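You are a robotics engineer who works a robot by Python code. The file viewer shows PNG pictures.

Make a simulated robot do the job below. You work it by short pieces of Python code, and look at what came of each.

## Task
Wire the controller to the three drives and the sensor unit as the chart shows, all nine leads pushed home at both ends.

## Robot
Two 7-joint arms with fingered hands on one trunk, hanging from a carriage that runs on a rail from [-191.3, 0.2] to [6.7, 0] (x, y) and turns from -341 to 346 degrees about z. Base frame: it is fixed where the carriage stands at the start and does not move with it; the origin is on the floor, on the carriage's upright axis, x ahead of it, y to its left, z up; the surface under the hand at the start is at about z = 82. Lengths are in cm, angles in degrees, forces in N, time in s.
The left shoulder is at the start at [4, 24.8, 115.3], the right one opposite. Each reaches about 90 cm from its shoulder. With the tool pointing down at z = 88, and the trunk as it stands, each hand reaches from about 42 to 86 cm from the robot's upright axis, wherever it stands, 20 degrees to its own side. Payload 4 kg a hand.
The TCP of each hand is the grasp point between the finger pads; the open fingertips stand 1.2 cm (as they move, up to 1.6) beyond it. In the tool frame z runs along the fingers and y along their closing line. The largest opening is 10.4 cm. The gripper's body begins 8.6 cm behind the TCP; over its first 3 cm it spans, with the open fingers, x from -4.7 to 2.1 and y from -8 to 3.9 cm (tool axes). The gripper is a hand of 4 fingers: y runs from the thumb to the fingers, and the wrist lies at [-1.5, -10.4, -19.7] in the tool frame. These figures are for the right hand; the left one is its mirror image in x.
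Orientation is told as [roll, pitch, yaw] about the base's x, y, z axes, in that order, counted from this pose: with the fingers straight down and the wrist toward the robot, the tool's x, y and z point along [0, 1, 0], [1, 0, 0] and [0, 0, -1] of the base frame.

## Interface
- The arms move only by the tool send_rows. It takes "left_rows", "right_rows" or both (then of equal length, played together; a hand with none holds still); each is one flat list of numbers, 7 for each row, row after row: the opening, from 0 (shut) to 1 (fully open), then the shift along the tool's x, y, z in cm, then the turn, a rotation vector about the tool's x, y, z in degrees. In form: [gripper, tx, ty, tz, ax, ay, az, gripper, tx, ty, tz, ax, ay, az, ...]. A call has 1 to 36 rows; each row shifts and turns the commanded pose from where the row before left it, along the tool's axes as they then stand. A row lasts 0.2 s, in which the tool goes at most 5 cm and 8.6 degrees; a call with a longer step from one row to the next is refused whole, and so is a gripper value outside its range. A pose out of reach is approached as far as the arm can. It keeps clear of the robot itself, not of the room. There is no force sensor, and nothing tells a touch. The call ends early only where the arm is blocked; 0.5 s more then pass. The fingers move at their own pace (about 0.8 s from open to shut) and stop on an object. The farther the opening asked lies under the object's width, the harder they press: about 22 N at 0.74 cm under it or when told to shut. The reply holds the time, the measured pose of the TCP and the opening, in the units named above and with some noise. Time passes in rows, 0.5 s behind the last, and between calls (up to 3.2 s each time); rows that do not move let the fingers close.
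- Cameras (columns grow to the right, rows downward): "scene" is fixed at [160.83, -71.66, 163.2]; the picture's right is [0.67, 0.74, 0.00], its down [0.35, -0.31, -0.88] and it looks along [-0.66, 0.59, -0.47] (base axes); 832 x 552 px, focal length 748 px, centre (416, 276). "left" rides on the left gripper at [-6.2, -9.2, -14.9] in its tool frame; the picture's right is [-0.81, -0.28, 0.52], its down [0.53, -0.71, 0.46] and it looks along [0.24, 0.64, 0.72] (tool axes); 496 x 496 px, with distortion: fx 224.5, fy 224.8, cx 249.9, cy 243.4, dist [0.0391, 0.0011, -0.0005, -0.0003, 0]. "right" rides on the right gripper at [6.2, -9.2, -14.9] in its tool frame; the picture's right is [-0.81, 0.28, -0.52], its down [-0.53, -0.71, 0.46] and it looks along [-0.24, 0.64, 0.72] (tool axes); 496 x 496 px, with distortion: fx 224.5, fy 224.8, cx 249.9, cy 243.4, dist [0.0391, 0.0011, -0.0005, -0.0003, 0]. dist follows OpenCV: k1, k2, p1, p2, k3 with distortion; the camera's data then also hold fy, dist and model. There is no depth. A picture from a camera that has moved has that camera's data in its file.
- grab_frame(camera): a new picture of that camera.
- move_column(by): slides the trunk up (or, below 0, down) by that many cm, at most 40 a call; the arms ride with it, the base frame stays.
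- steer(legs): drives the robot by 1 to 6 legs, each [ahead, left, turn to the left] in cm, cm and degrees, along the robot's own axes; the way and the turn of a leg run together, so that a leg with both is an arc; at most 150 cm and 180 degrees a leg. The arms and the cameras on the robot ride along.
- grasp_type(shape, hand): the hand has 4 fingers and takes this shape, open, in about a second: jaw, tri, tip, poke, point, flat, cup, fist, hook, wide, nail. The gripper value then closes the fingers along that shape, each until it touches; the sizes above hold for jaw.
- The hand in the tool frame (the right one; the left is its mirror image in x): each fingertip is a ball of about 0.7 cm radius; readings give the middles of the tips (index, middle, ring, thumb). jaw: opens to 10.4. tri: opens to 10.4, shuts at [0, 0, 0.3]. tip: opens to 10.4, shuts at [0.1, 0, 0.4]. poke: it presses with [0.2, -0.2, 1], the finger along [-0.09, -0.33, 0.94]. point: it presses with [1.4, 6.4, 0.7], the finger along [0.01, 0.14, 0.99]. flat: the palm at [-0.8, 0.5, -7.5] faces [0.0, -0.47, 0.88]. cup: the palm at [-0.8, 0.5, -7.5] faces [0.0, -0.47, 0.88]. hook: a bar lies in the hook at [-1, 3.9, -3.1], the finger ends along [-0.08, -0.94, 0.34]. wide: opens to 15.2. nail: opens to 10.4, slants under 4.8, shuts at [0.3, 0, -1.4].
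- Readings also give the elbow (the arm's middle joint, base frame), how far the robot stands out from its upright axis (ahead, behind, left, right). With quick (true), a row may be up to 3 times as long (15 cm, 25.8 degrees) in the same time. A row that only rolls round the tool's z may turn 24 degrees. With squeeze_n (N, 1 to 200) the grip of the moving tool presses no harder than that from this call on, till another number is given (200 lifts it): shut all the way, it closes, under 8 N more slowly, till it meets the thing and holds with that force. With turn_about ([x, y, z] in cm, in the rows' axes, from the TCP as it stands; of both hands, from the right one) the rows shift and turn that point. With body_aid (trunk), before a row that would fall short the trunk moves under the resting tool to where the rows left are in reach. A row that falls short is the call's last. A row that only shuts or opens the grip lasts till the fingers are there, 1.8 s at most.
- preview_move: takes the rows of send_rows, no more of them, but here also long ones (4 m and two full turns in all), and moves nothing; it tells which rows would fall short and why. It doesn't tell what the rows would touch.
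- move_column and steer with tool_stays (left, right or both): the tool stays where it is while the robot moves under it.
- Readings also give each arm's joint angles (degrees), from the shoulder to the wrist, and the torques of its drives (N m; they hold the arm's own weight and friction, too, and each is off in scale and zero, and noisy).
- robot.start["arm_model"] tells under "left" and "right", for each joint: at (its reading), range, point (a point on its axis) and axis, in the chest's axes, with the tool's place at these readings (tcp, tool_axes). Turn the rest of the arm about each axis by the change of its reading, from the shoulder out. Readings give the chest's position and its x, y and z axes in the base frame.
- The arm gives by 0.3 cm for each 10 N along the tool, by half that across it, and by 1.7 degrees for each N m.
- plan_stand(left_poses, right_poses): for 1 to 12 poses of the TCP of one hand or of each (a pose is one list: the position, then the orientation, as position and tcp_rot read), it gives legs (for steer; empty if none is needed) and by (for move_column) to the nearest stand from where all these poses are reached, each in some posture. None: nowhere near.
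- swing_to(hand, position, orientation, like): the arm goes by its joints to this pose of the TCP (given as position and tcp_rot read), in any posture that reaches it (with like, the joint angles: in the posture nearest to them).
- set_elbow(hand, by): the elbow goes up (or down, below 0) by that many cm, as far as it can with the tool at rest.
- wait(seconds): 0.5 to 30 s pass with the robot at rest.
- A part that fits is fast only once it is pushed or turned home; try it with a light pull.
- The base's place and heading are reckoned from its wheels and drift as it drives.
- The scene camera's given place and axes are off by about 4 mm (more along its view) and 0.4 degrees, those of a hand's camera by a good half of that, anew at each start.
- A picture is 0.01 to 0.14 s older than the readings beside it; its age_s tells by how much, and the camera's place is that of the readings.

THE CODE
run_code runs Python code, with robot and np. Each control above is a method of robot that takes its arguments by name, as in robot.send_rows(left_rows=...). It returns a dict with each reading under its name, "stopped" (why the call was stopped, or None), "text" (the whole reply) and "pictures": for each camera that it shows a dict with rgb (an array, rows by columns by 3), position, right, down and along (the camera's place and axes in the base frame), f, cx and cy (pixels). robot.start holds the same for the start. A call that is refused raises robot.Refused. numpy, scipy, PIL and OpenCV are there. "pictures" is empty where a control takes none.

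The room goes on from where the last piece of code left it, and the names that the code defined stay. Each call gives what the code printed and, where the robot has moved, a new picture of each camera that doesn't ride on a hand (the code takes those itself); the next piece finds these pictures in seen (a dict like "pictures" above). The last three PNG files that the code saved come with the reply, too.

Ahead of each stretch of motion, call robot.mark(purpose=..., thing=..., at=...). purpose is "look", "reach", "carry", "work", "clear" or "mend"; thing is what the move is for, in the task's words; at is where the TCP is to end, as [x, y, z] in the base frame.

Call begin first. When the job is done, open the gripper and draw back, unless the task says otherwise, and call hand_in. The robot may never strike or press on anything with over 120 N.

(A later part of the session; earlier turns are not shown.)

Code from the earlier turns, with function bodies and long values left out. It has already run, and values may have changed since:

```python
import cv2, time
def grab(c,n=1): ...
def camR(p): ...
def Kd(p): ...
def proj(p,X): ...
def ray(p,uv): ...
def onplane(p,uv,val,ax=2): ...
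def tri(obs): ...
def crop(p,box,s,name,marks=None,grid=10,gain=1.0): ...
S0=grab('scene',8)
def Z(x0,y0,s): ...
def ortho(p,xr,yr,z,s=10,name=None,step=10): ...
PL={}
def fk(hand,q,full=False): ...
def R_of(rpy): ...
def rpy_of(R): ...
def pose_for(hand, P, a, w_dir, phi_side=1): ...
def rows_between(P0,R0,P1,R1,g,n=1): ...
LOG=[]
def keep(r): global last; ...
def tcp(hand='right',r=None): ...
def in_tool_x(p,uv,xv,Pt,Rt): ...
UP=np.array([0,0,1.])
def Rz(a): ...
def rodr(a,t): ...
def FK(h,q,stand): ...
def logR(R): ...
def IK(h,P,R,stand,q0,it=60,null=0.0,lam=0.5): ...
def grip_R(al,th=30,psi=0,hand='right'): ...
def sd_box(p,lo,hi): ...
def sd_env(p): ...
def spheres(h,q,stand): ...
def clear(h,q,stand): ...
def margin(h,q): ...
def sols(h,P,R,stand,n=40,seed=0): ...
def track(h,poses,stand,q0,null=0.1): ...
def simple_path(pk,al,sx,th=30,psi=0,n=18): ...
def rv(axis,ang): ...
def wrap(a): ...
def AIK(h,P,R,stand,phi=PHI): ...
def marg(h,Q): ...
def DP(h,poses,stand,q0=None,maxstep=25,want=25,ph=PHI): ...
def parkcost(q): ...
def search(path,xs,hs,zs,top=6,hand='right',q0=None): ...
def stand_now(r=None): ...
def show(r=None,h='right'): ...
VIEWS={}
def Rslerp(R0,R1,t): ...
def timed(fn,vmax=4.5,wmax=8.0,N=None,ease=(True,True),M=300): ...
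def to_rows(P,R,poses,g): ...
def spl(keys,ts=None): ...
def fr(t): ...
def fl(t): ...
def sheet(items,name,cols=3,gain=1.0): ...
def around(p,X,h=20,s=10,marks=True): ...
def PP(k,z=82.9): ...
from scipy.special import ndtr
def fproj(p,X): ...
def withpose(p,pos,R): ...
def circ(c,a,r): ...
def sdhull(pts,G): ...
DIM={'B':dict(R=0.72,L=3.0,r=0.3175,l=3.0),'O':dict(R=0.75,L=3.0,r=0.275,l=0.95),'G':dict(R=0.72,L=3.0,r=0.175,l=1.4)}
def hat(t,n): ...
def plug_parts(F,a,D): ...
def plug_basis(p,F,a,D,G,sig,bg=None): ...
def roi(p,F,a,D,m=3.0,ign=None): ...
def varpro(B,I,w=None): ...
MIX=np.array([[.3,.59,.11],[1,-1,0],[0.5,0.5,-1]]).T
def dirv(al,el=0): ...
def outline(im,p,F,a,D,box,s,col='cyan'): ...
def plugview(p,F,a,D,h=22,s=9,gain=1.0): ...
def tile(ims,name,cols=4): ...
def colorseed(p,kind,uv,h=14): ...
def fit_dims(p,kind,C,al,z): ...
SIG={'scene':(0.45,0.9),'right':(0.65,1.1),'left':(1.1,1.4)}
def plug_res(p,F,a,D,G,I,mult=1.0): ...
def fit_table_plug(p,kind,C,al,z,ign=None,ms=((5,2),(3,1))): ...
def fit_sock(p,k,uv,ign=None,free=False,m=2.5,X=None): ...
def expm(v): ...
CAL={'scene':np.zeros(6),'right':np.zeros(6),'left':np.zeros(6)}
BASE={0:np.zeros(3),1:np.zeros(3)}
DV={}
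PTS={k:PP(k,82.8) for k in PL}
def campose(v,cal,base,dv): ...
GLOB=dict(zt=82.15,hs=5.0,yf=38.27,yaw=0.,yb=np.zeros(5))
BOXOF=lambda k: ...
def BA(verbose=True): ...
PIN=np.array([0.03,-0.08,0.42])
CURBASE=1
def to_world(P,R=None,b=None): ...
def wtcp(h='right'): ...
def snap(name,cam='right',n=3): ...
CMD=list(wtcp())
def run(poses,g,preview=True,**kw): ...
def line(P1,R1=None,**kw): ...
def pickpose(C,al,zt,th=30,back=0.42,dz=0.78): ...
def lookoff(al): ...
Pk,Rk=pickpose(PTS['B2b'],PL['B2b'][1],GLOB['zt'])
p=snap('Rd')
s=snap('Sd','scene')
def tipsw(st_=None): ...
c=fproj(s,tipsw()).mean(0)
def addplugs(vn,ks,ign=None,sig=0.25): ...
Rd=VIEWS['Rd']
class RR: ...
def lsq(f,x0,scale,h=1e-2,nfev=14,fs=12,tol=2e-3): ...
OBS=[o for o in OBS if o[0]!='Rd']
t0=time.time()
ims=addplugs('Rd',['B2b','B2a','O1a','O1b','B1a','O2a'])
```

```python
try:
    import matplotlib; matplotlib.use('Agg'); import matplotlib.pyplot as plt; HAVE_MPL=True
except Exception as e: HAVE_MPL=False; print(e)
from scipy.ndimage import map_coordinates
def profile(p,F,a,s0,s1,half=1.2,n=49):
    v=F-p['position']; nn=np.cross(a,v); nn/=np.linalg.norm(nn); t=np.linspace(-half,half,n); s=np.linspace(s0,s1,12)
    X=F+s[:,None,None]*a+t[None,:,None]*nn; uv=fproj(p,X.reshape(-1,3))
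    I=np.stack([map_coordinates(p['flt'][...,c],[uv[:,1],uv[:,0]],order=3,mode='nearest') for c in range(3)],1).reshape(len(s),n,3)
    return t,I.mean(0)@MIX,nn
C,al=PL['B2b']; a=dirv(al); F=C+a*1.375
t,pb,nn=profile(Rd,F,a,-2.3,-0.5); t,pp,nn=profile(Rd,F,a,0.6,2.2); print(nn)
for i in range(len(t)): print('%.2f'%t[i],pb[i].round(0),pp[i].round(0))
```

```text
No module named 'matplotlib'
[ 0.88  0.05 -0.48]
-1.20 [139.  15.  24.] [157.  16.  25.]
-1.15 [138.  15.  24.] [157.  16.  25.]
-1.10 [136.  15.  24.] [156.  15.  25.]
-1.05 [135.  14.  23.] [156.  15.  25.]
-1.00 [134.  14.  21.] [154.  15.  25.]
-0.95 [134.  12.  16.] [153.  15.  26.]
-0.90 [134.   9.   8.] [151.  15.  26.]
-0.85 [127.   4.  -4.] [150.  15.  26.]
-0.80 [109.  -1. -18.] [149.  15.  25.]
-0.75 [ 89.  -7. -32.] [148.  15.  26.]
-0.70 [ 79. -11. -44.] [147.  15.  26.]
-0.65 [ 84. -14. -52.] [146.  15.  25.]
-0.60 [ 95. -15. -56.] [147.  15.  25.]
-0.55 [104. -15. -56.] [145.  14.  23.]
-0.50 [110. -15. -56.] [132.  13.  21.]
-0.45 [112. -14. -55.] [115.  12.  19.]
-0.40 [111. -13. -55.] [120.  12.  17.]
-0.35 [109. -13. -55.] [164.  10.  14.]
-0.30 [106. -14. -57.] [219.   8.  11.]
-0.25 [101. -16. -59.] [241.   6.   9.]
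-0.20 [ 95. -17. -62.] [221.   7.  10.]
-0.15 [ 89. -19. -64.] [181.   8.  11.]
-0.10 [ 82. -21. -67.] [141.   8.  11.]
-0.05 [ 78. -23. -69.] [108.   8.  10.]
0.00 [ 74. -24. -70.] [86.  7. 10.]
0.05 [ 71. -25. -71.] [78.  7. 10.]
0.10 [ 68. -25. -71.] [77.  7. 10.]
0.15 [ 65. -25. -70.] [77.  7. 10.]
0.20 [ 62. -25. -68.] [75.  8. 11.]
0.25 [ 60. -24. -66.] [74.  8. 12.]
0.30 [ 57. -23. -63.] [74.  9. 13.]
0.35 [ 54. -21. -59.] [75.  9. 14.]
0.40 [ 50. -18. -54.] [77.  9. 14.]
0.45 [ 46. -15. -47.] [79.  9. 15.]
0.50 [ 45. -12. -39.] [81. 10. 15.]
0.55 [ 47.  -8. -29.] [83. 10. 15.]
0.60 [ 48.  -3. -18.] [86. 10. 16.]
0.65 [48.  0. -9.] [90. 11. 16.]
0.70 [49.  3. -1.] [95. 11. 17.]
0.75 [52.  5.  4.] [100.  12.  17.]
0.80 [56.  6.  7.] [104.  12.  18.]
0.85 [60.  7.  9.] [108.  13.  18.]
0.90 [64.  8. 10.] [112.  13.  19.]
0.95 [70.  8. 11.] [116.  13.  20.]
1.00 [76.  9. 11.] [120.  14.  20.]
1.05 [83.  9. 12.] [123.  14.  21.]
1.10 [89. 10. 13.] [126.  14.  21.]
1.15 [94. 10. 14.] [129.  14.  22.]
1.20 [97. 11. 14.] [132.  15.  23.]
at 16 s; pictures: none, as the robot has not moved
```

```python
for k in DIM: DIM[k]['R']=0.685
def plug_basis(p,F,a,D,G,sig,chroma=False,pre=None):
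    if pre is None:
        pr={k:fproj(p,v) for k,v in plug_parts(F,a,D).items()}
        sd={k:sdhull(v,G) for k,v in pr.items()}; pre=(pr,sd)
    pr,sd=pre; c={k:ndtr(-v/sig) for k,v in sd.items()}
    e=fproj(p,[F-a*D['L'],F,F+a*D['l']]); d=e[1]-e[0]; d/=np.linalg.norm(d); n=np.array([-d[1],d[0]])
    t=(G-e[1])@n; wb=abs((pr['face']-e[1])@n).max(); tb=np.clip(t/wb,-1,1); tp=t/abs((pr['pin']-e[1])@n).max()
    gn=(G-G.mean(0))/G.std(0); one=np.ones((len(G),1))
    fall=np.exp(-np.maximum(sd['body'],0)/wb)
    B=np.c_[one,gn] if chroma else np.c_[one,gn,fall,fall*tb]
    def over(B,cov,basis): return np.c_[B*(1-cov)[:,None],basis*cov[:,None]]
    front=(p['position']-F)@a>0; rear=(p['position']-(F-a*D['L']))@a<0
    pb=one if chroma else hat(tp,3); bb=np.c_[one,tb] if chroma else np.c_[one,tb,tb**2,tb**3]
    if not front: B=over(B,c['pin'],pb)
    if not rear: B=over(over(B,c['cord'],one),c['boot'],one)
    B=over(B,c['body'],bb)
    if front: B=over(over(B,c['face'],one),c['pin'],pb)
    if rear: B=over(over(over(B,c['back'],one),c['cord'],one),c['boot'],one)
    return B,pre
def plug_w(p,F,a,D,G):
    sd=sdhull(fproj(p,plug_parts(F,a,D)['pin']),G); return np.where(sd<1.2,0.1,0.7)
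def plug_res(p,F,a,D,G,I,mult=1.0,w=None):
    s=SIG[p['cam']]; B,pre=plug_basis(p,F,a,D,G,s[0]*mult)
    return np.r_[varpro(B,I[:,:1],w).ravel(),varpro(plug_basis(p,F,a,D,G,s[1]*mult,True,pre)[0],I[:,1:]).ravel()]
def fit_table_plug(p,kind,C,al,z,ign=None,ms=((6,2.5),(3,1),(3,1))):
    D=DIM[kind]; x=np.array([C[0],C[1],al],float)
    def fa(x): a=dirv(x[2]); return np.r_[x[:2],z]+a*D['L']/2,a
    for m,sm in ms:
        G,I=roi(p,*fa(x),D,m,ign); I=I@MIX; w=plug_w(p,*fa(x),D,G)*(0.2 if sm>1 else 1)
        x,r=lsq(lambda x:plug_res(p,*fa(x),D,G,I,sm,w),x,[1,1,20])
    return np.r_[x[:2],z],x[2],np.sqrt((r.fun**2).mean())
OBS=[o for o in OBS if o[0]!='Rd']; PTS['O1a'][0]-=0.5
ims=addplugs('Rd',['B2b','B2a','O1a','O1b','B1a','O2a'])
tile(ims,'a.png',3)
ims=[]
for i,(vn,k,uv,s) in enumerate(OBS):
    if k in PL and vn!='Rd':
        p=VIEWS[vn]; C,al,e=fit_table_plug(p,k[0],onplane(p,uv,82.1)[0],PL[k][1],82.1,ms=((3,1),)); OBS[i]=(vn,k,fproj(p,C)[0],s)
        if vn=='S0': ims.append(plugview(p,C+dirv(al)*1.375,dirv(al),DIM[k[0]],16,9))
tile(ims,'b.png',6)
OBS.append(('Rd','TC1',(272.9,106.2),.4))
r=BA(); print(PTS['B2b'],PTS['slamp'],PTS['s7'])
```

```text
B2b [42.58 -7.8  82.11] -87.7 5.0
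B2a [37.19 -8.   82.11] -89.5 4.8
O1a [ 10.58 -10.1   82.12] -110.4 12.6
O1b [ 14.44 -10.22  82.11] -94.0 6.9
B1a [19.54  0.04 82.11] -78.5 5.7
O2a [ 56.01 -11.86  82.11] -94.0 7.0
cost 56.5 n 124 {'scene': array([-0.08,  0.2 ,  0.28,  0.11,  0.08,  0.21]), 'right': array([-0.12,  0.02, -0.35, -0.1 , -0.07, -0.4 ]), 'left': array([-0.05,  0.  ,  0.22, -0.15, -0.02,  0.22])} {'zt': np.float64(81.70627405897142), 'hs': np.float64(4.949631437200763), 'yf': np.float64(38.75246572228209), 'yaw': np.float64(0.0344854614629197), 'yb': array([-0.,  0.,  0.,  0., -0.])} {0: array([0., 0., 0.]), 1: array([ 0.05, -0.07,  0.11])}
L0 9 rms 0.17 max 0.51 TC2 [ 0.02  0.01 -0.02  0.02  0.02 -0.01]
R0 15 rms 0.10 max 0.30 B3a [ 0.02  0.04 -0.    0.01 -0.02 -0.02]
Ra 16 rms 0.17 max 0.49 B3a [-0.05 -0.03  0.03 -0.04  0.03  0.03]
Rb 1 rms 0.11 max 0.15 TC1 [ 0.01  0.02 -0.    0.   -0.01 -0.02]
Rc 4 rms 0.11 max 0.25 O1b [-0.03 -0.03  0.01 -0.01  0.02  0.05]
Rd 7 rms 0.09 max 0.23 O1b [ 0.04 -0.01 -0.01 -0.01 -0.02 -0.01]
S0 37 rms 0.14 max 0.66 TC1 None
[42.7  -7.66 82.37] [116.05  38.79  86.66] [65.82 38.76 86.66]
at 16 s; pictures: a.png, b.png
```

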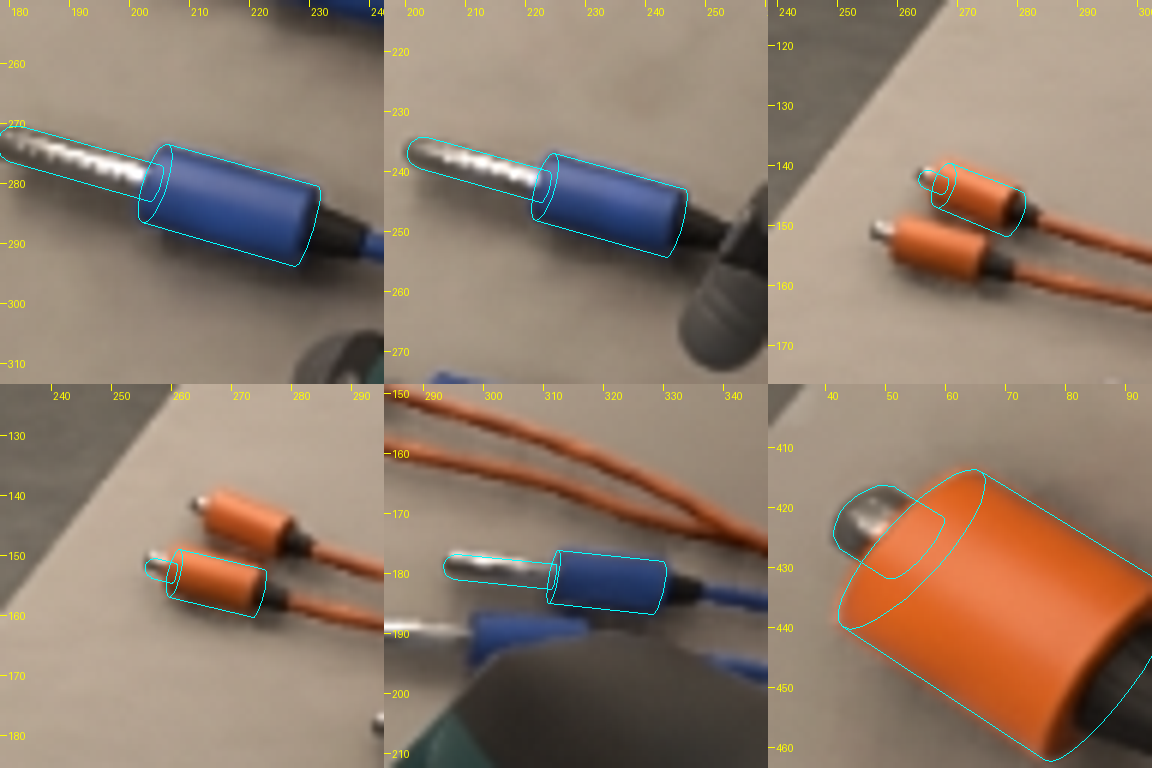

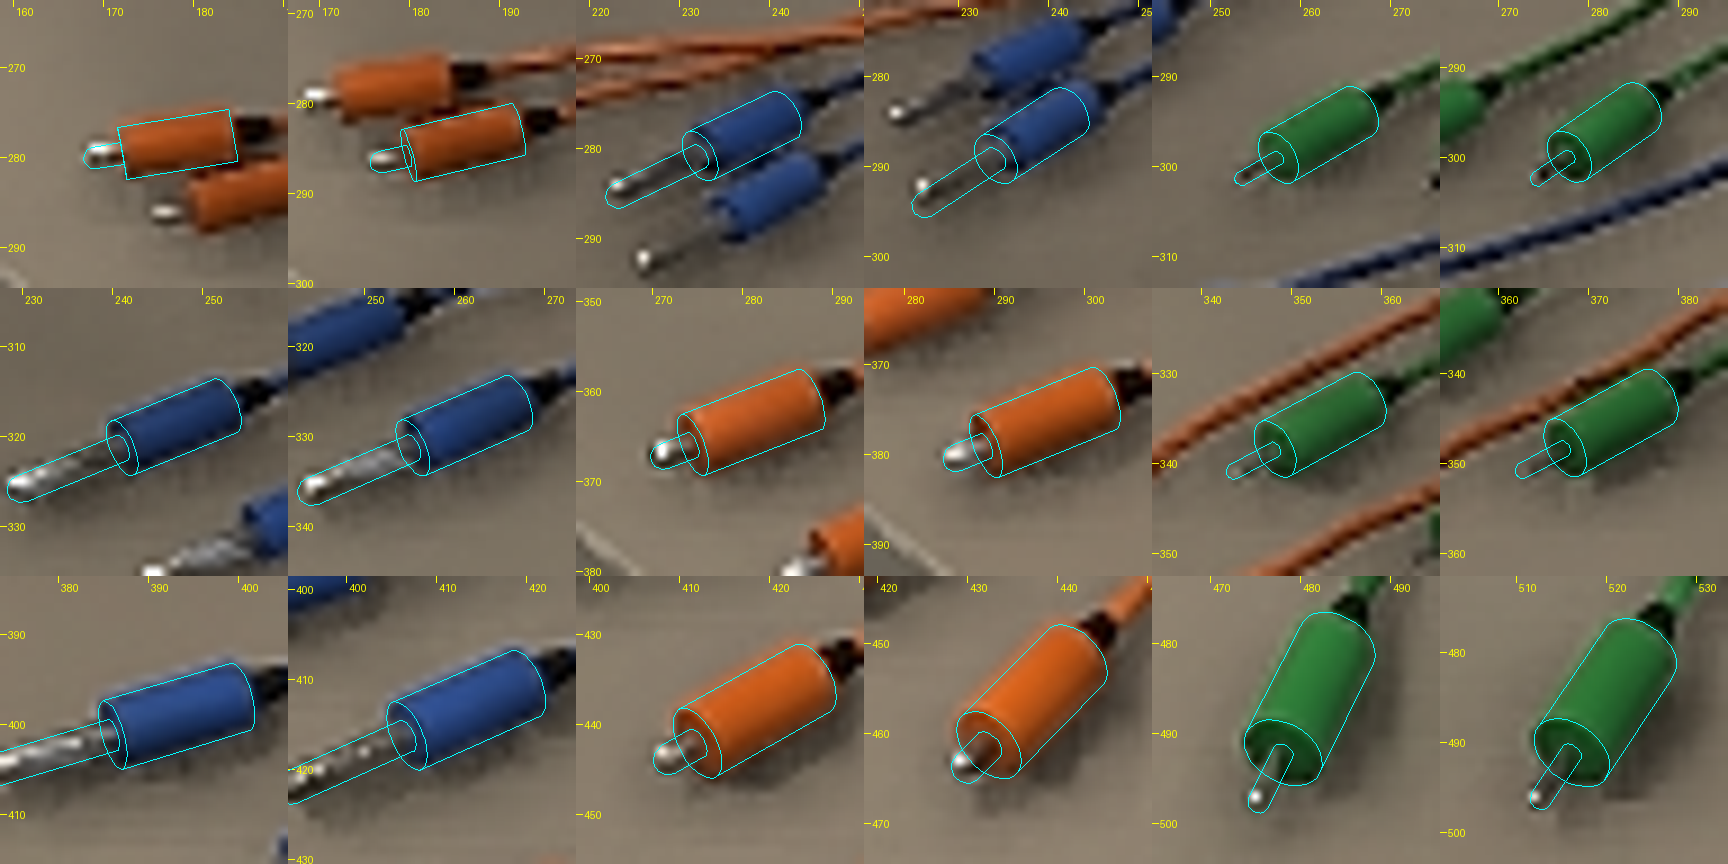

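```python
def descend(Pk,Rk,g,g0=None):
    P0,R0_=CMD; mid=Pk+UP*1.7+(P0-Pk)*[0.12,0.12,0]
    n=max(1,int(np.ceil(np.degrees(np.linalg.norm(logR(R0_.T@Rk)))/8)))
    poses=[(P0+(mid-P0)*0.55,Rslerp(R0_,Rk,0.5)),(mid,Rk),(Pk+UP*0.6,Rk),(Pk,Rk)]
    return poses
print(DV['Rd'])
Pk,Rk=pickpose(PTS['B2b'],-87.7,GLOB['zt'],dz=0.8)
robot.mark(purpose='reach',thing='blue lead',at=[float(v) for v in Pk])
run(descend(Pk+[0.03,0,0.07],Rk,0.3),0.3); show()
p=snap('Re'); s=snap('Se','scene')
def tipviews(p,s,name='a.png',extra=[]):
    T=tipsw(); c=fproj(s,T).mean(0)
    tile([crop(p,(195,245,285,335),9,None,marks=fproj(p,T),gain=1.3),crop(s,(c[0]-27,c[1]-27,c[0]+27,c[1]+27),15,None,marks=fproj(s,T),gain=1.3)]+extra,name,2)
tipviews(p,s); print(tipsw())
```

```text
[ 0.04 -0.01 -0.01 -0.01 -0.02 -0.01]
t 17.2 cmd [42.62 -7.   82.93] err [-0.21 -0.01  0.29] [-0.21  0.19  0.11] w 3.3 q [77.3, 38.3, -124.1, 97.4, -68.0, 79.4, 88.7] chest [6.39, -0.03, 130.11]
t 17.2 stop None P [42.35, -7.02, 83.22] rpy [30.2, -0.2, -177.7] w 3.3 
 q [77.3, 38.3, -124.1, 97.4, -68.0, 79.4, 88.7] elbow [53.83, -22.0, 122.35] base [6.6, 0.06, 30.3] chest [6.39, -0.03, 130.11] 
 tips [0.01, 2.36, 0.4] [0.23, -2.33, 0.24] tq [10.68, 0.29, 4.39, -0.04, -0.44, -0.79, -0.18]
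[[40.06 -7.33 82.89]
 [44.75 -7.24 83.12]]
at 17 s; pictures: scene, a.png
```

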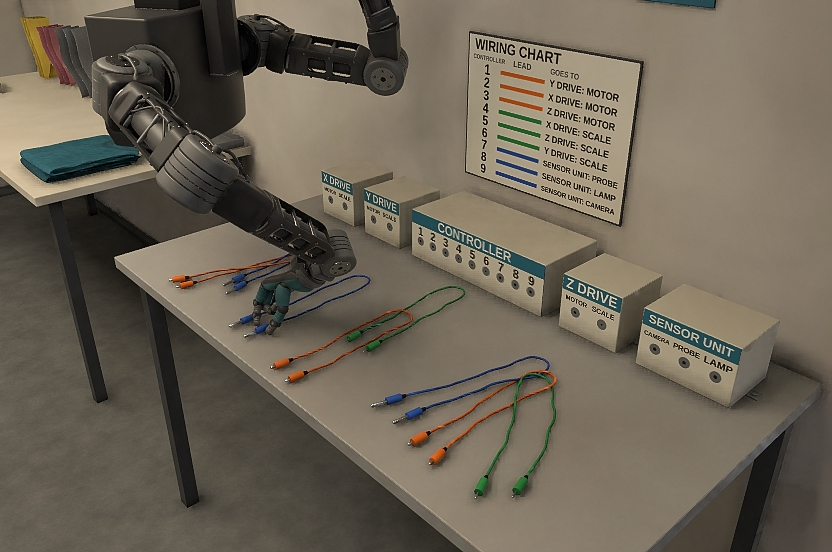

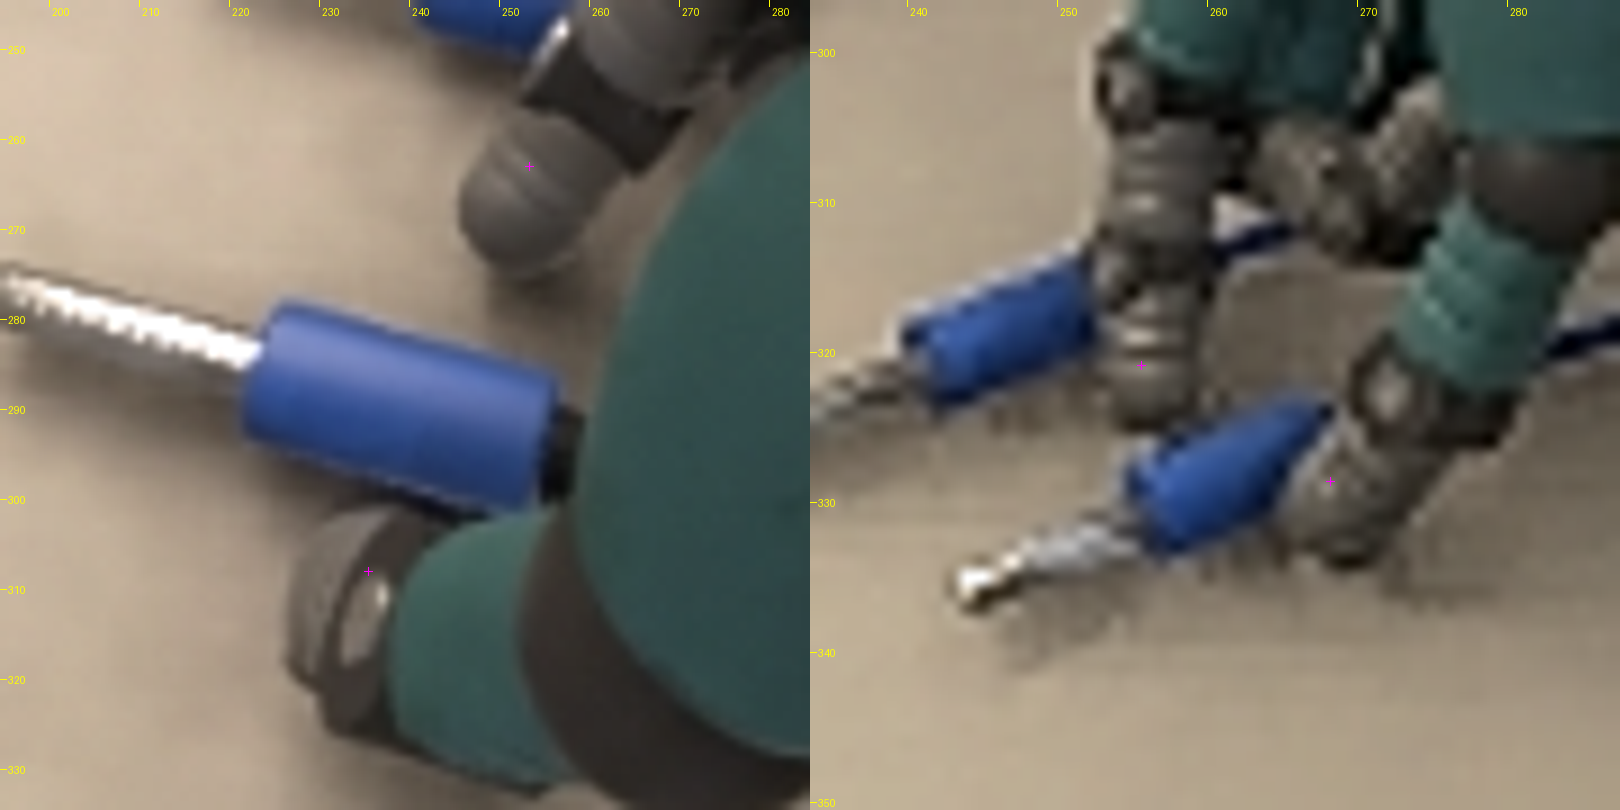

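```python
for l in LOG[-4:]: print(l['time'],l['right_position'],l['right_joint torques'],l['chest position'],l['trunk travel left (down, up)'],l['right_fingertips'])
Re=VIEWS['Re']
def handmask(p,thr=0):
    I=p['flt']; r,g,b=np.moveaxis(I,2,0); teal=((g-r)>6)&((b-r)>4)&((g-b)>-8)
    return cv2.dilate(teal.astype(np.uint8),np.ones((5,5),np.uint8))>0
def polyign(*polys):
    return lambda G: np.any([sdhull(np.array(q,float),G)<0 for q in polys],0)
ign=polyign([(224,300),(257,299),(257,240),(300,240),(300,340),(224,340)][:2]+[(300,340),(224,340)],[(256,270),(300,270),(300,340),(256,340)])
ims=addplugs('Re',['B2b'],ign)+addplugs('Re',['O1a','O1b','B1a','O2a'])
ims.append(crop(*around(Re,PTS['TC1'],20,9)[:3],None,marks=fproj(Re,PTS['TC1'])))
tile(ims,'a.png',3); crop(Re,(0,0,496,496),2.5,'b.png',grid=20)
```

```text
12.2 [29.2, -25.67, 96.94] [12.27, -1.17, 5.8, -0.17, 0.69, 0.46, 0.09] [0.03, -0.04, 129.39] [-42.3, 34.0] [[-0.08, 2.3, 0.45], [-0.95, -0.4, -4.69], [-2.54, -0.71, -5.6], [0.01, -2.53, 0.35]]
14.8 [44.7, -7.55, 96.98] [12.94, -0.4, 5.89, 0.05, 0.57, 0.36, 0.02] [6.33, -0.04, 129.4] [-41.6, 34.7] [[-0.08, 2.3, 0.45], [-0.95, -0.4, -4.69], [-2.5, -0.74, -5.5], [0.01, -2.53, 0.35]]
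15.9 [43.9, -3.97, 86.04] [12.94, -0.44, 6.03, 0.21, 0.41, 0.46, 0.0] [6.38, 0.06, 129.86] [-42.4, 33.9] [[-0.08, 2.3, 0.45], [-0.95, -0.4, -4.69], [-2.5, -0.74, -5.5], [0.01, -2.53, 0.35]]
17.2 [42.35, -7.02, 83.22] [10.68, 0.29, 4.39, -0.04, -0.44, -0.79, -0.18] [6.39, -0.03, 130.11] [-42.0, 34.3] [[0.01, 2.36, 0.4], [-0.95, -0.4, -4.69], [-2.5, -0.74, -5.5], [0.23, -2.33, 0.24]]
B2b [42.78 -7.65 82.37] -86.7 3.8
O1a [ 11.43 -10.02  82.37] -110.6 13.9
O1b [ 15.07 -10.12  82.38] -94.2 8.2
B1a [20.11 -0.12 82.37] -79.4 6.4
O2a [ 56.09 -11.66  82.38] -93.7 4.2
at 17 s; pictures: a.png, b.png
```

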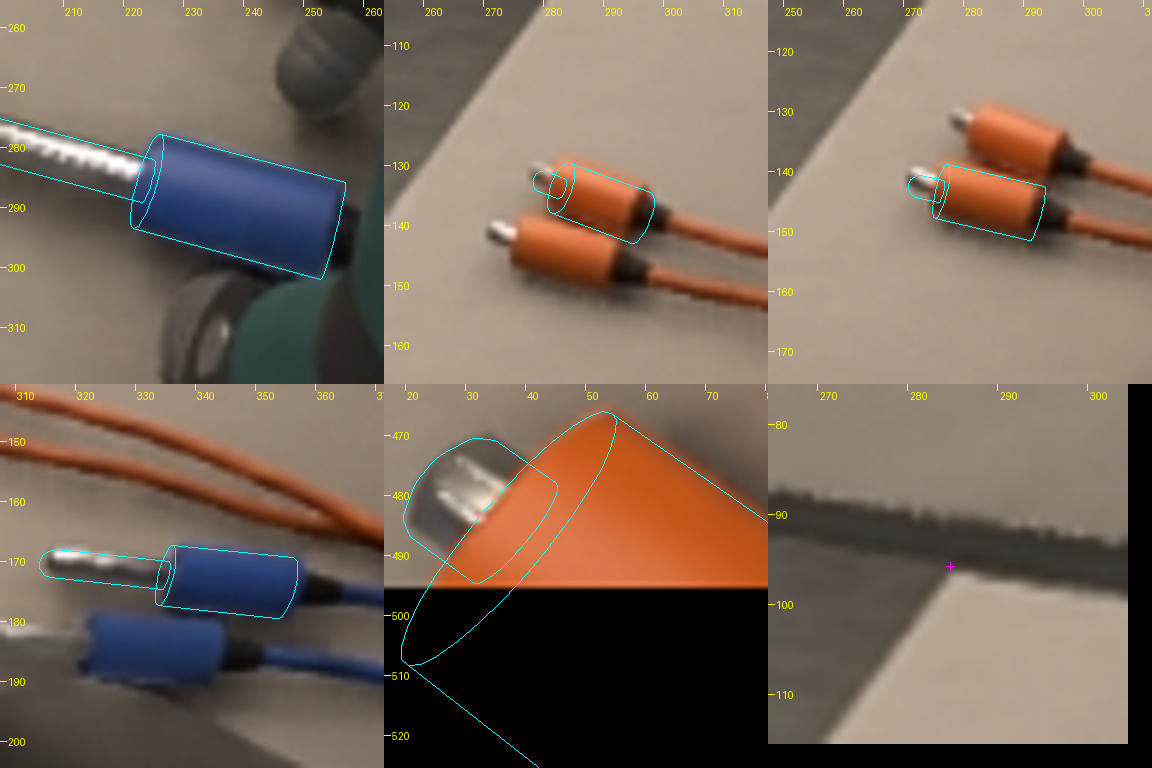

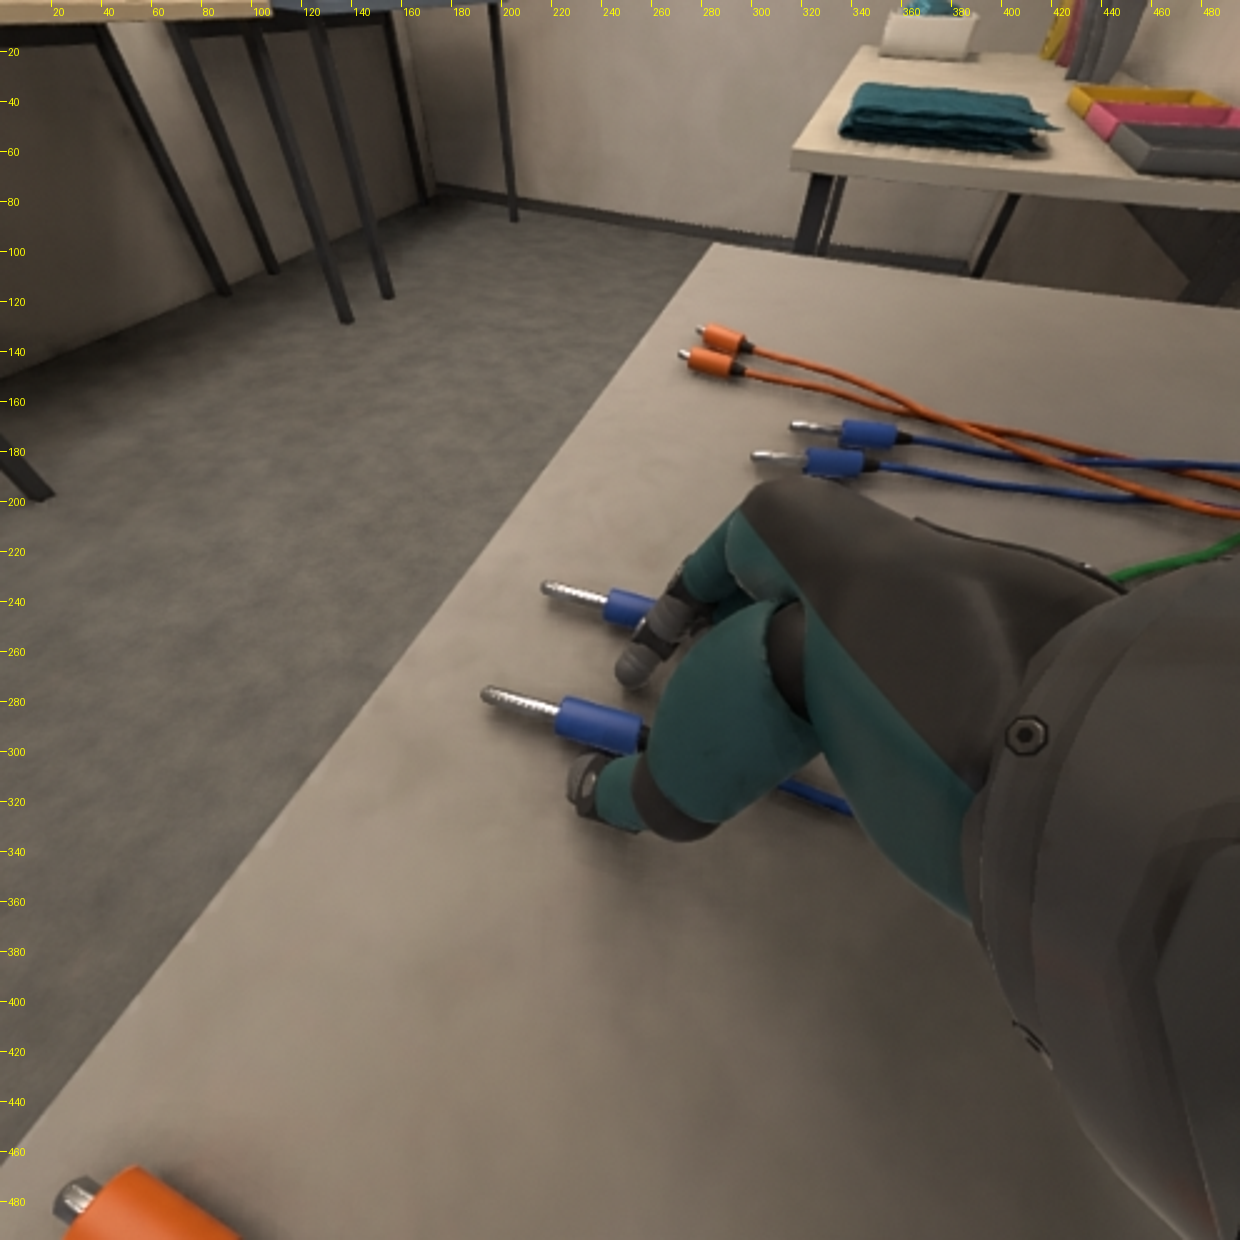

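```python
OBS=[o for o in OBS if not(o[0] in('Re','Rd') and o[1]=='O1a') and not(o[0]=='Re' and o[1]=='O2a')]
OBS.append(('Re','TC1',(285.2,96.2),.4))
r=BA(); Se=VIEWS['Se']; Se=withpose(Se,S0['position'],S0['R']); VIEWS['Se']=Se
print(PTS['B2b'])
X,e=tri([(Re,(252.5,267.7)),(Se,(256,321.9))]); print('index',X,e)
def truetcp(v):
    T,R=np.array(v['state']['right_position']),R_of(v['state']['right_tcp_rot']); name=[k for k in VIEWS if VIEWS[k] is v][0]; dv=DV.get(name,np.zeros(6))
    b=BASE[v['base']]; c=np.array([v['state']['robot x, y, heading'][0],0,0]); Rb=Rz(b[2])
    return c+Rb@(T+dv[:3]-c)+[b[0],b[1],0],Rb@expm(np.radians(dv[3:]))@R
T,R=truetcp(Re); print('tcp',T,'index in tool',R.T@(X-T),'plug in tool',R.T@(PTS['B2b']-T))
def force(l0,l1):
    q=np.array(l1['right_joint angles']); p,A,pts,axs=FK('right',q,stand_now(l1)); J=np.cross(axs,p-pts)/100
    dt=np.array(l1['right_joint torques'])-np.array(l0['right_joint torques']); W=1/np.array([.4,.4,.25,.25,.1,.1,.1])
    F=np.linalg.lstsq(J*W[:,None],-dt*W,rcond=None)[0]; return F,dt+J@F
print(force(LOG[-2],LOG[-1]))
tile([crop(Se,(236,295,290,349),15,None,gain=1.3),crop(S0,(236,295,290,349),15,None,gain=1.3)],'a.png',2)
```

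```text
cost 61.5 n 130 {'scene': array([-0.04,  0.25,  0.15,  0.11,  0.06,  0.22]), 'right': array([-0.13,  0.01, -0.35, -0.11, -0.05, -0.41]), 'left': array([-0.05,  0.02,  0.21, -0.16, -0.02,  0.23])} {'zt': np.float64(81.6393865985624), 'hs': np.float64(4.942632194367815), 'yf': np.float64(38.77781600639239), 'yaw': np.float64(0.02698238846826307), 'yb': array([-0.,  0.,  0.,  0., -0.])} {0: array([0., 0., 0.]), 1: array([ 0.05, -0.06,  0.09])}
L0 9 rms 0.17 max 0.49 TC2 [ 0.02  0.01 -0.02  0.02  0.02 -0.01]
R0 15 rms 0.10 max 0.29 B3a [ 0.02  0.04 -0.01  0.01 -0.02 -0.02]
Ra 16 rms 0.17 max 0.49 B3a [-0.05 -0.03  0.04 -0.04  0.02  0.03]
Rb 1 rms 0.10 max 0.13 TC1 [ 0.01  0.02 -0.    0.   -0.   -0.02]
Rc 4 rms 0.15 max 0.31 O1b [-0.03 -0.04 -0.   -0.01  0.02  0.05]
Rd 6 rms 0.16 max 0.44 B1a [ 0.04 -0.02 -0.06 -0.01 -0.02 -0.  ]
Re 4 rms 0.19 max 0.45 TC1 [-0.01  0.02  0.07  0.01  0.   -0.01]
S0 37 rms 0.12 max 0.46 TC1 None
[42.69 -7.67 82.3 ]
index [40.24 -7.33 82.61] [array([-0.24, -0.83]), array([0.33, 0.2 ])]
tcp [42.41 -7.   83.29] index in tool [-0.14  2.17  0.71] plug in tool [ 0.09 -0.26  1.19]
(array([0.68, 0.19, 9.78]), array([ 0.38,  0.78, -0.01,  0.56, -0.08, -0.07,  0.06]))
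at 17 s; pictures: a.png
```

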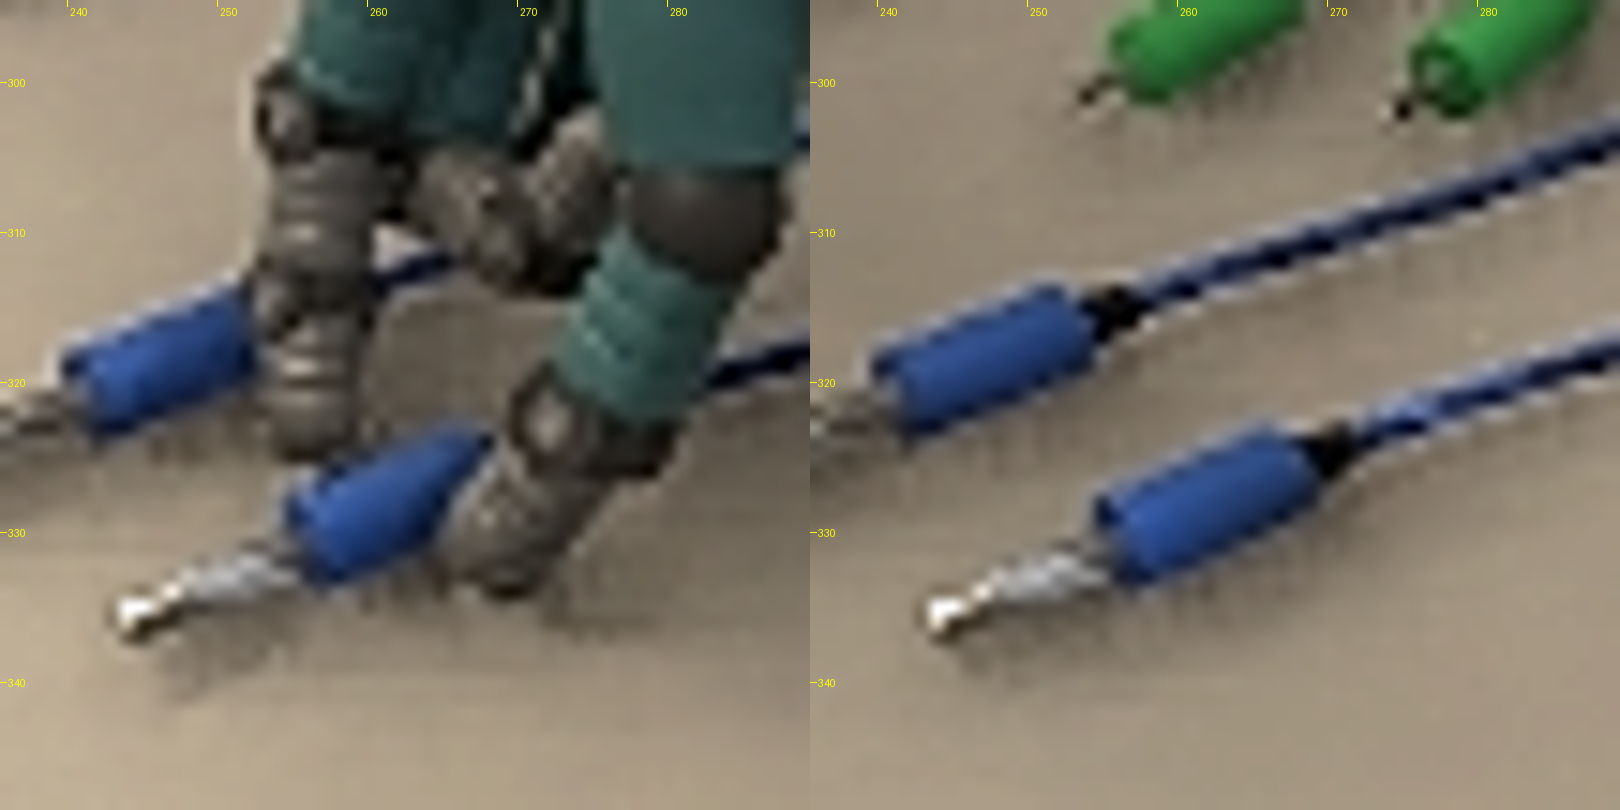

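```python
ref=LOG[-2]
robot.mark(purpose='reach',thing='blue lead',at=[float(v) for v in CMD[0]+UP*0.28])
Pg=CMD[0]+UP*0.28
run([(Pg,CMD[1]),(Pg,CMD[1])],[0.28,0.0]); show(); print(force(ref,last))
p=snap('Rf'); s=snap('Sf','scene'); tipviews(p,s)
```

```text
t 18.3 cmd [42.62 -7.   83.21] err [-0.05  0.04  0.06] [-0.1   0.1   0.09] w 2.01 q [77.4, 38.5, -124.1, 97.6, -68.0, 79.4, 88.8] chest [6.37, -0.02, 130.08]
t 18.3 stop None P [42.51, -6.96, 83.27] rpy [30.1, -0.1, -177.7] w 2.01 
 q [77.4, 38.5, -124.1, 97.6, -68.0, 79.4, 88.8] elbow [54.21, -21.72, 122.31] base [6.6, 0.06, 30.3] chest [6.37, -0.02, 130.08] 
 tips [0.26, 1.21, 0.18] [0.13, -1.1, 0.15] tq [12.67, 1.15, 4.8, 1.27, 0.49, 0.4, 0.01]
(array([1.47, 1.51, 1.37]), array([ 1.01,  1.42, -0.25,  0.68, -0.02, -0.15, -0.01]))
at 18 s; pictures: scene, a.png
```

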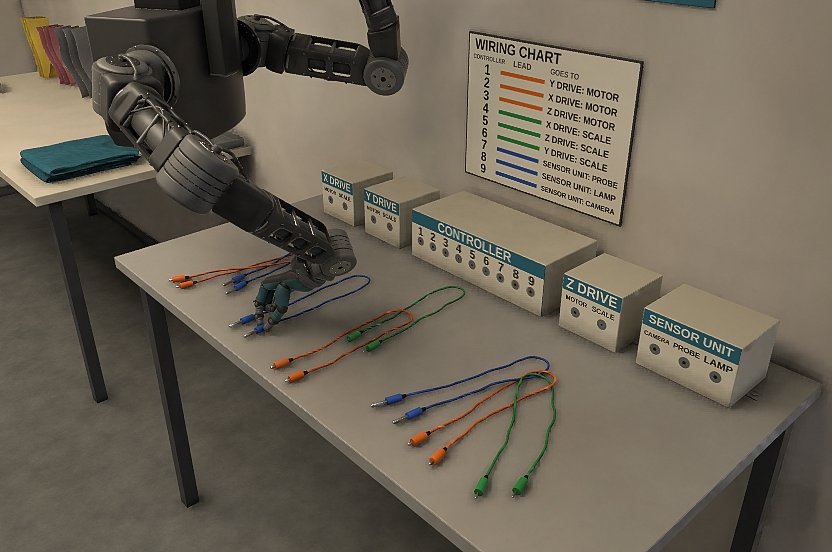

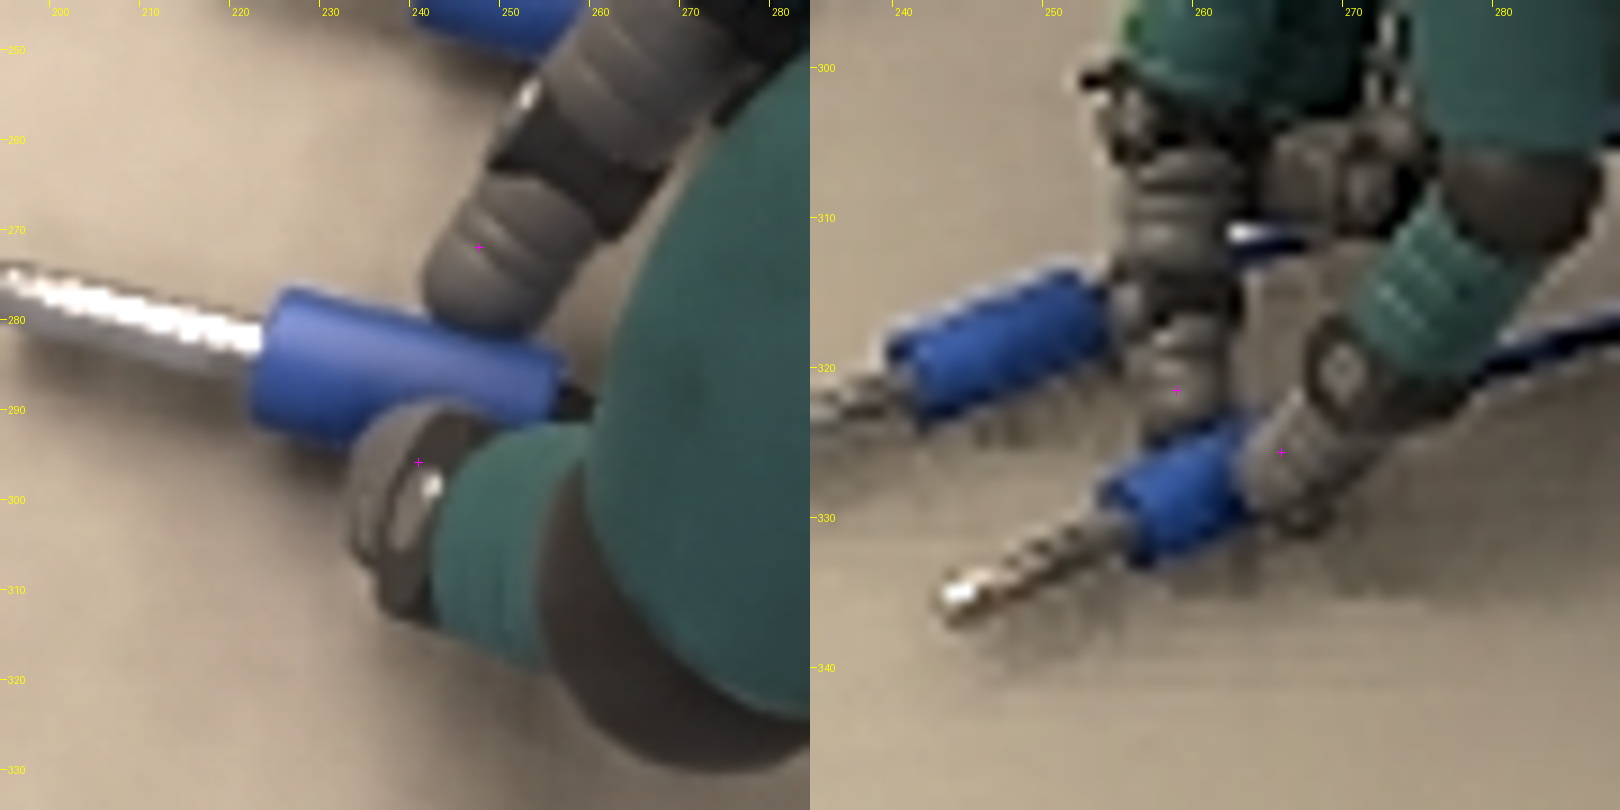

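```python
print(last['text'])
p2=snap('Rg'); s2=snap('Sg','scene',6)
print(np.abs(p2['flt']-p['flt'])[260:320,200:270].mean(), p2['position']-p['position'])
def grip_geom(p):
    T,R=wtcp(); return T,R
T,R=wtcp()
X,e=tri([(p2,(249.3,274.3)),(s2,(259.4,321.9))]); print('index',X,e,R.T@(X-T))
ign=polyign([(231,288),(246,287),(262,290),(262,330),(231,330)],[(239,260),(256,260),(256,284),(239,283)],[(256,270),(300,270),(300,340),(256,340)])
C,al,e=fit_table_plug(p2,'B',PTS['B2b'],-87,PTS['B2b'][2],ign,ms=((3,1),(3,1))); print(C,al,e,R.T@(C-T))
tile([plugview(p2,C+dirv(al)*1.375,dirv(al),DIM['B'],45,9,gain=1.5),plugview(s2,C+dirv(al)*1.375,dirv(al),DIM['B'],27,15,gain=1.5)],'a.png',2)
```

```text
time: 18.3
left_position: [38.27, 18.56, 163.83]
left_tcp_rot: [-58.1, -71.1, 11.9]
left_gripper_width: 10.38
left_shape: jaw
left_fingertips: [[-0.63, 5.85, 0.31], [1.14, 5.95, 0.42], [2.79, 5.96, -0.02], [0.0, -5.93, 0.2]]
left_joint angles: [73.8, 14.4, -15.1, 121.4, 61.5, -52.2, 41.6]
left_joint torques: [14.57, -0.36, 3.41, -1.19, -0.4, 0.75, 0.14]
left_elbow: [20.62, 45.59, 124.19]
right_position: [42.51, -6.96, 83.27]
right_tcp_rot: [30.1, -0.1, -177.7]
right_gripper_width: 2.01
right_shape: tip
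right_fingertips: [[0.26, 1.21, 0.18], [-0.86, -0.37, -5.54], [-2.46, -0.6, -6.33], [0.13, -1.1, 0.15]]
right_joint angles: [77.4, 38.5, -124.1, 97.6, -68.0, 79.4, 88.8]
right_joint torques: [12.67, 1.15, 4.8, 1.27, 0.49, 0.4, 0.01]
right_elbow: [54.21, -21.72, 122.31]
right joints allow a turn about the tool's z of: [70.0, -280.0]
trunk travel left (down, up): [-42.0, 34.3]
robot x, y, heading: [6.6, 0.06, 30.3]
stands out: [48.6, 9.4, 38.7, 51.2]
chest position: [6.37, -0.02, 130.08]
chest axes: [[0.8636, 0.5042, 0.0001], [-0.5042, 0.8636, 0.0], [-0.0001, 0.0, 1.0]]
1.838121693121693 [0. 0. 0.]
index [41.4  -7.2  83.09] [array([-0.19, -0.6 ]), array([0.23, 0.13])] [0.06 1.18 0.25]
[42.5  -7.63 82.3 ] -83.09796467770141 4.51009063129213 [0.08 0.1  1.17]
at 18 s; pictures: a.png
```

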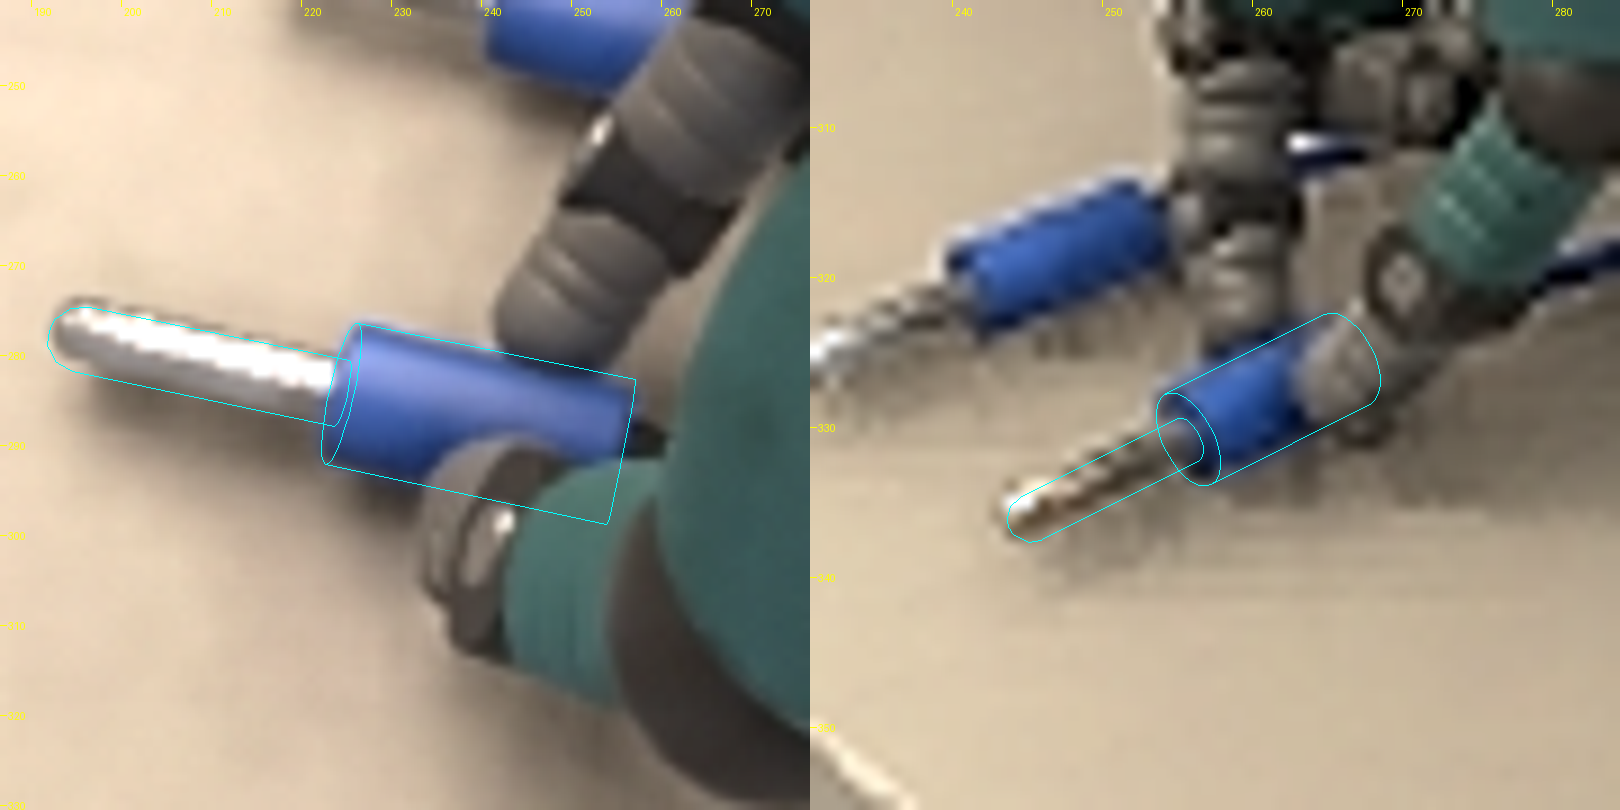

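```python
robot.mark(purpose='mend',thing='blue plug, deeper grip',at=[float(v) for v in CMD[0]-UP*0.4])
P0=CMD[0].copy()
run([(P0,CMD[1]),(P0-UP*0.2+[-0.05,0,0],CMD[1]),(P0-UP*0.35+[-0.05,0,0],CMD[1])],0.18); show(); print(force(ref,last))
p=snap('Rh'); s=snap('Sh','scene'); tipviews(p,s)
```

```text
t 19.4 cmd [42.57 -7.   82.86] err [0.02 0.18 0.35] [-0.1   0.1   0.09] w 1.83 q [77.2, 38.2, -124.0, 97.2, -68.0, 79.4, 88.7] chest [6.39, -0.02, 130.08]
t 19.4 stop None P [42.53, -6.82, 83.21] rpy [30.1, -0.1, -177.7] w 1.83 
 q [77.2, 38.2, -124.0, 97.2, -68.0, 79.4, 88.7] elbow [53.96, -21.7, 122.26] base [6.6, 0.06, 30.3] chest [6.39, -0.02, 130.08] 
 tips [0.07, 1.29, 0.3] [0.16, -1.22, 0.23] tq [11.32, 0.76, 3.78, -0.29, 0.02, -0.33, -0.11]
(array([1.02, 1.48, 7.42]), array([ 0.91,  0.94, -0.4 , -0.06,  0.15, -0.14,  0.03]))
at 19 s; pictures: scene, a.png
```

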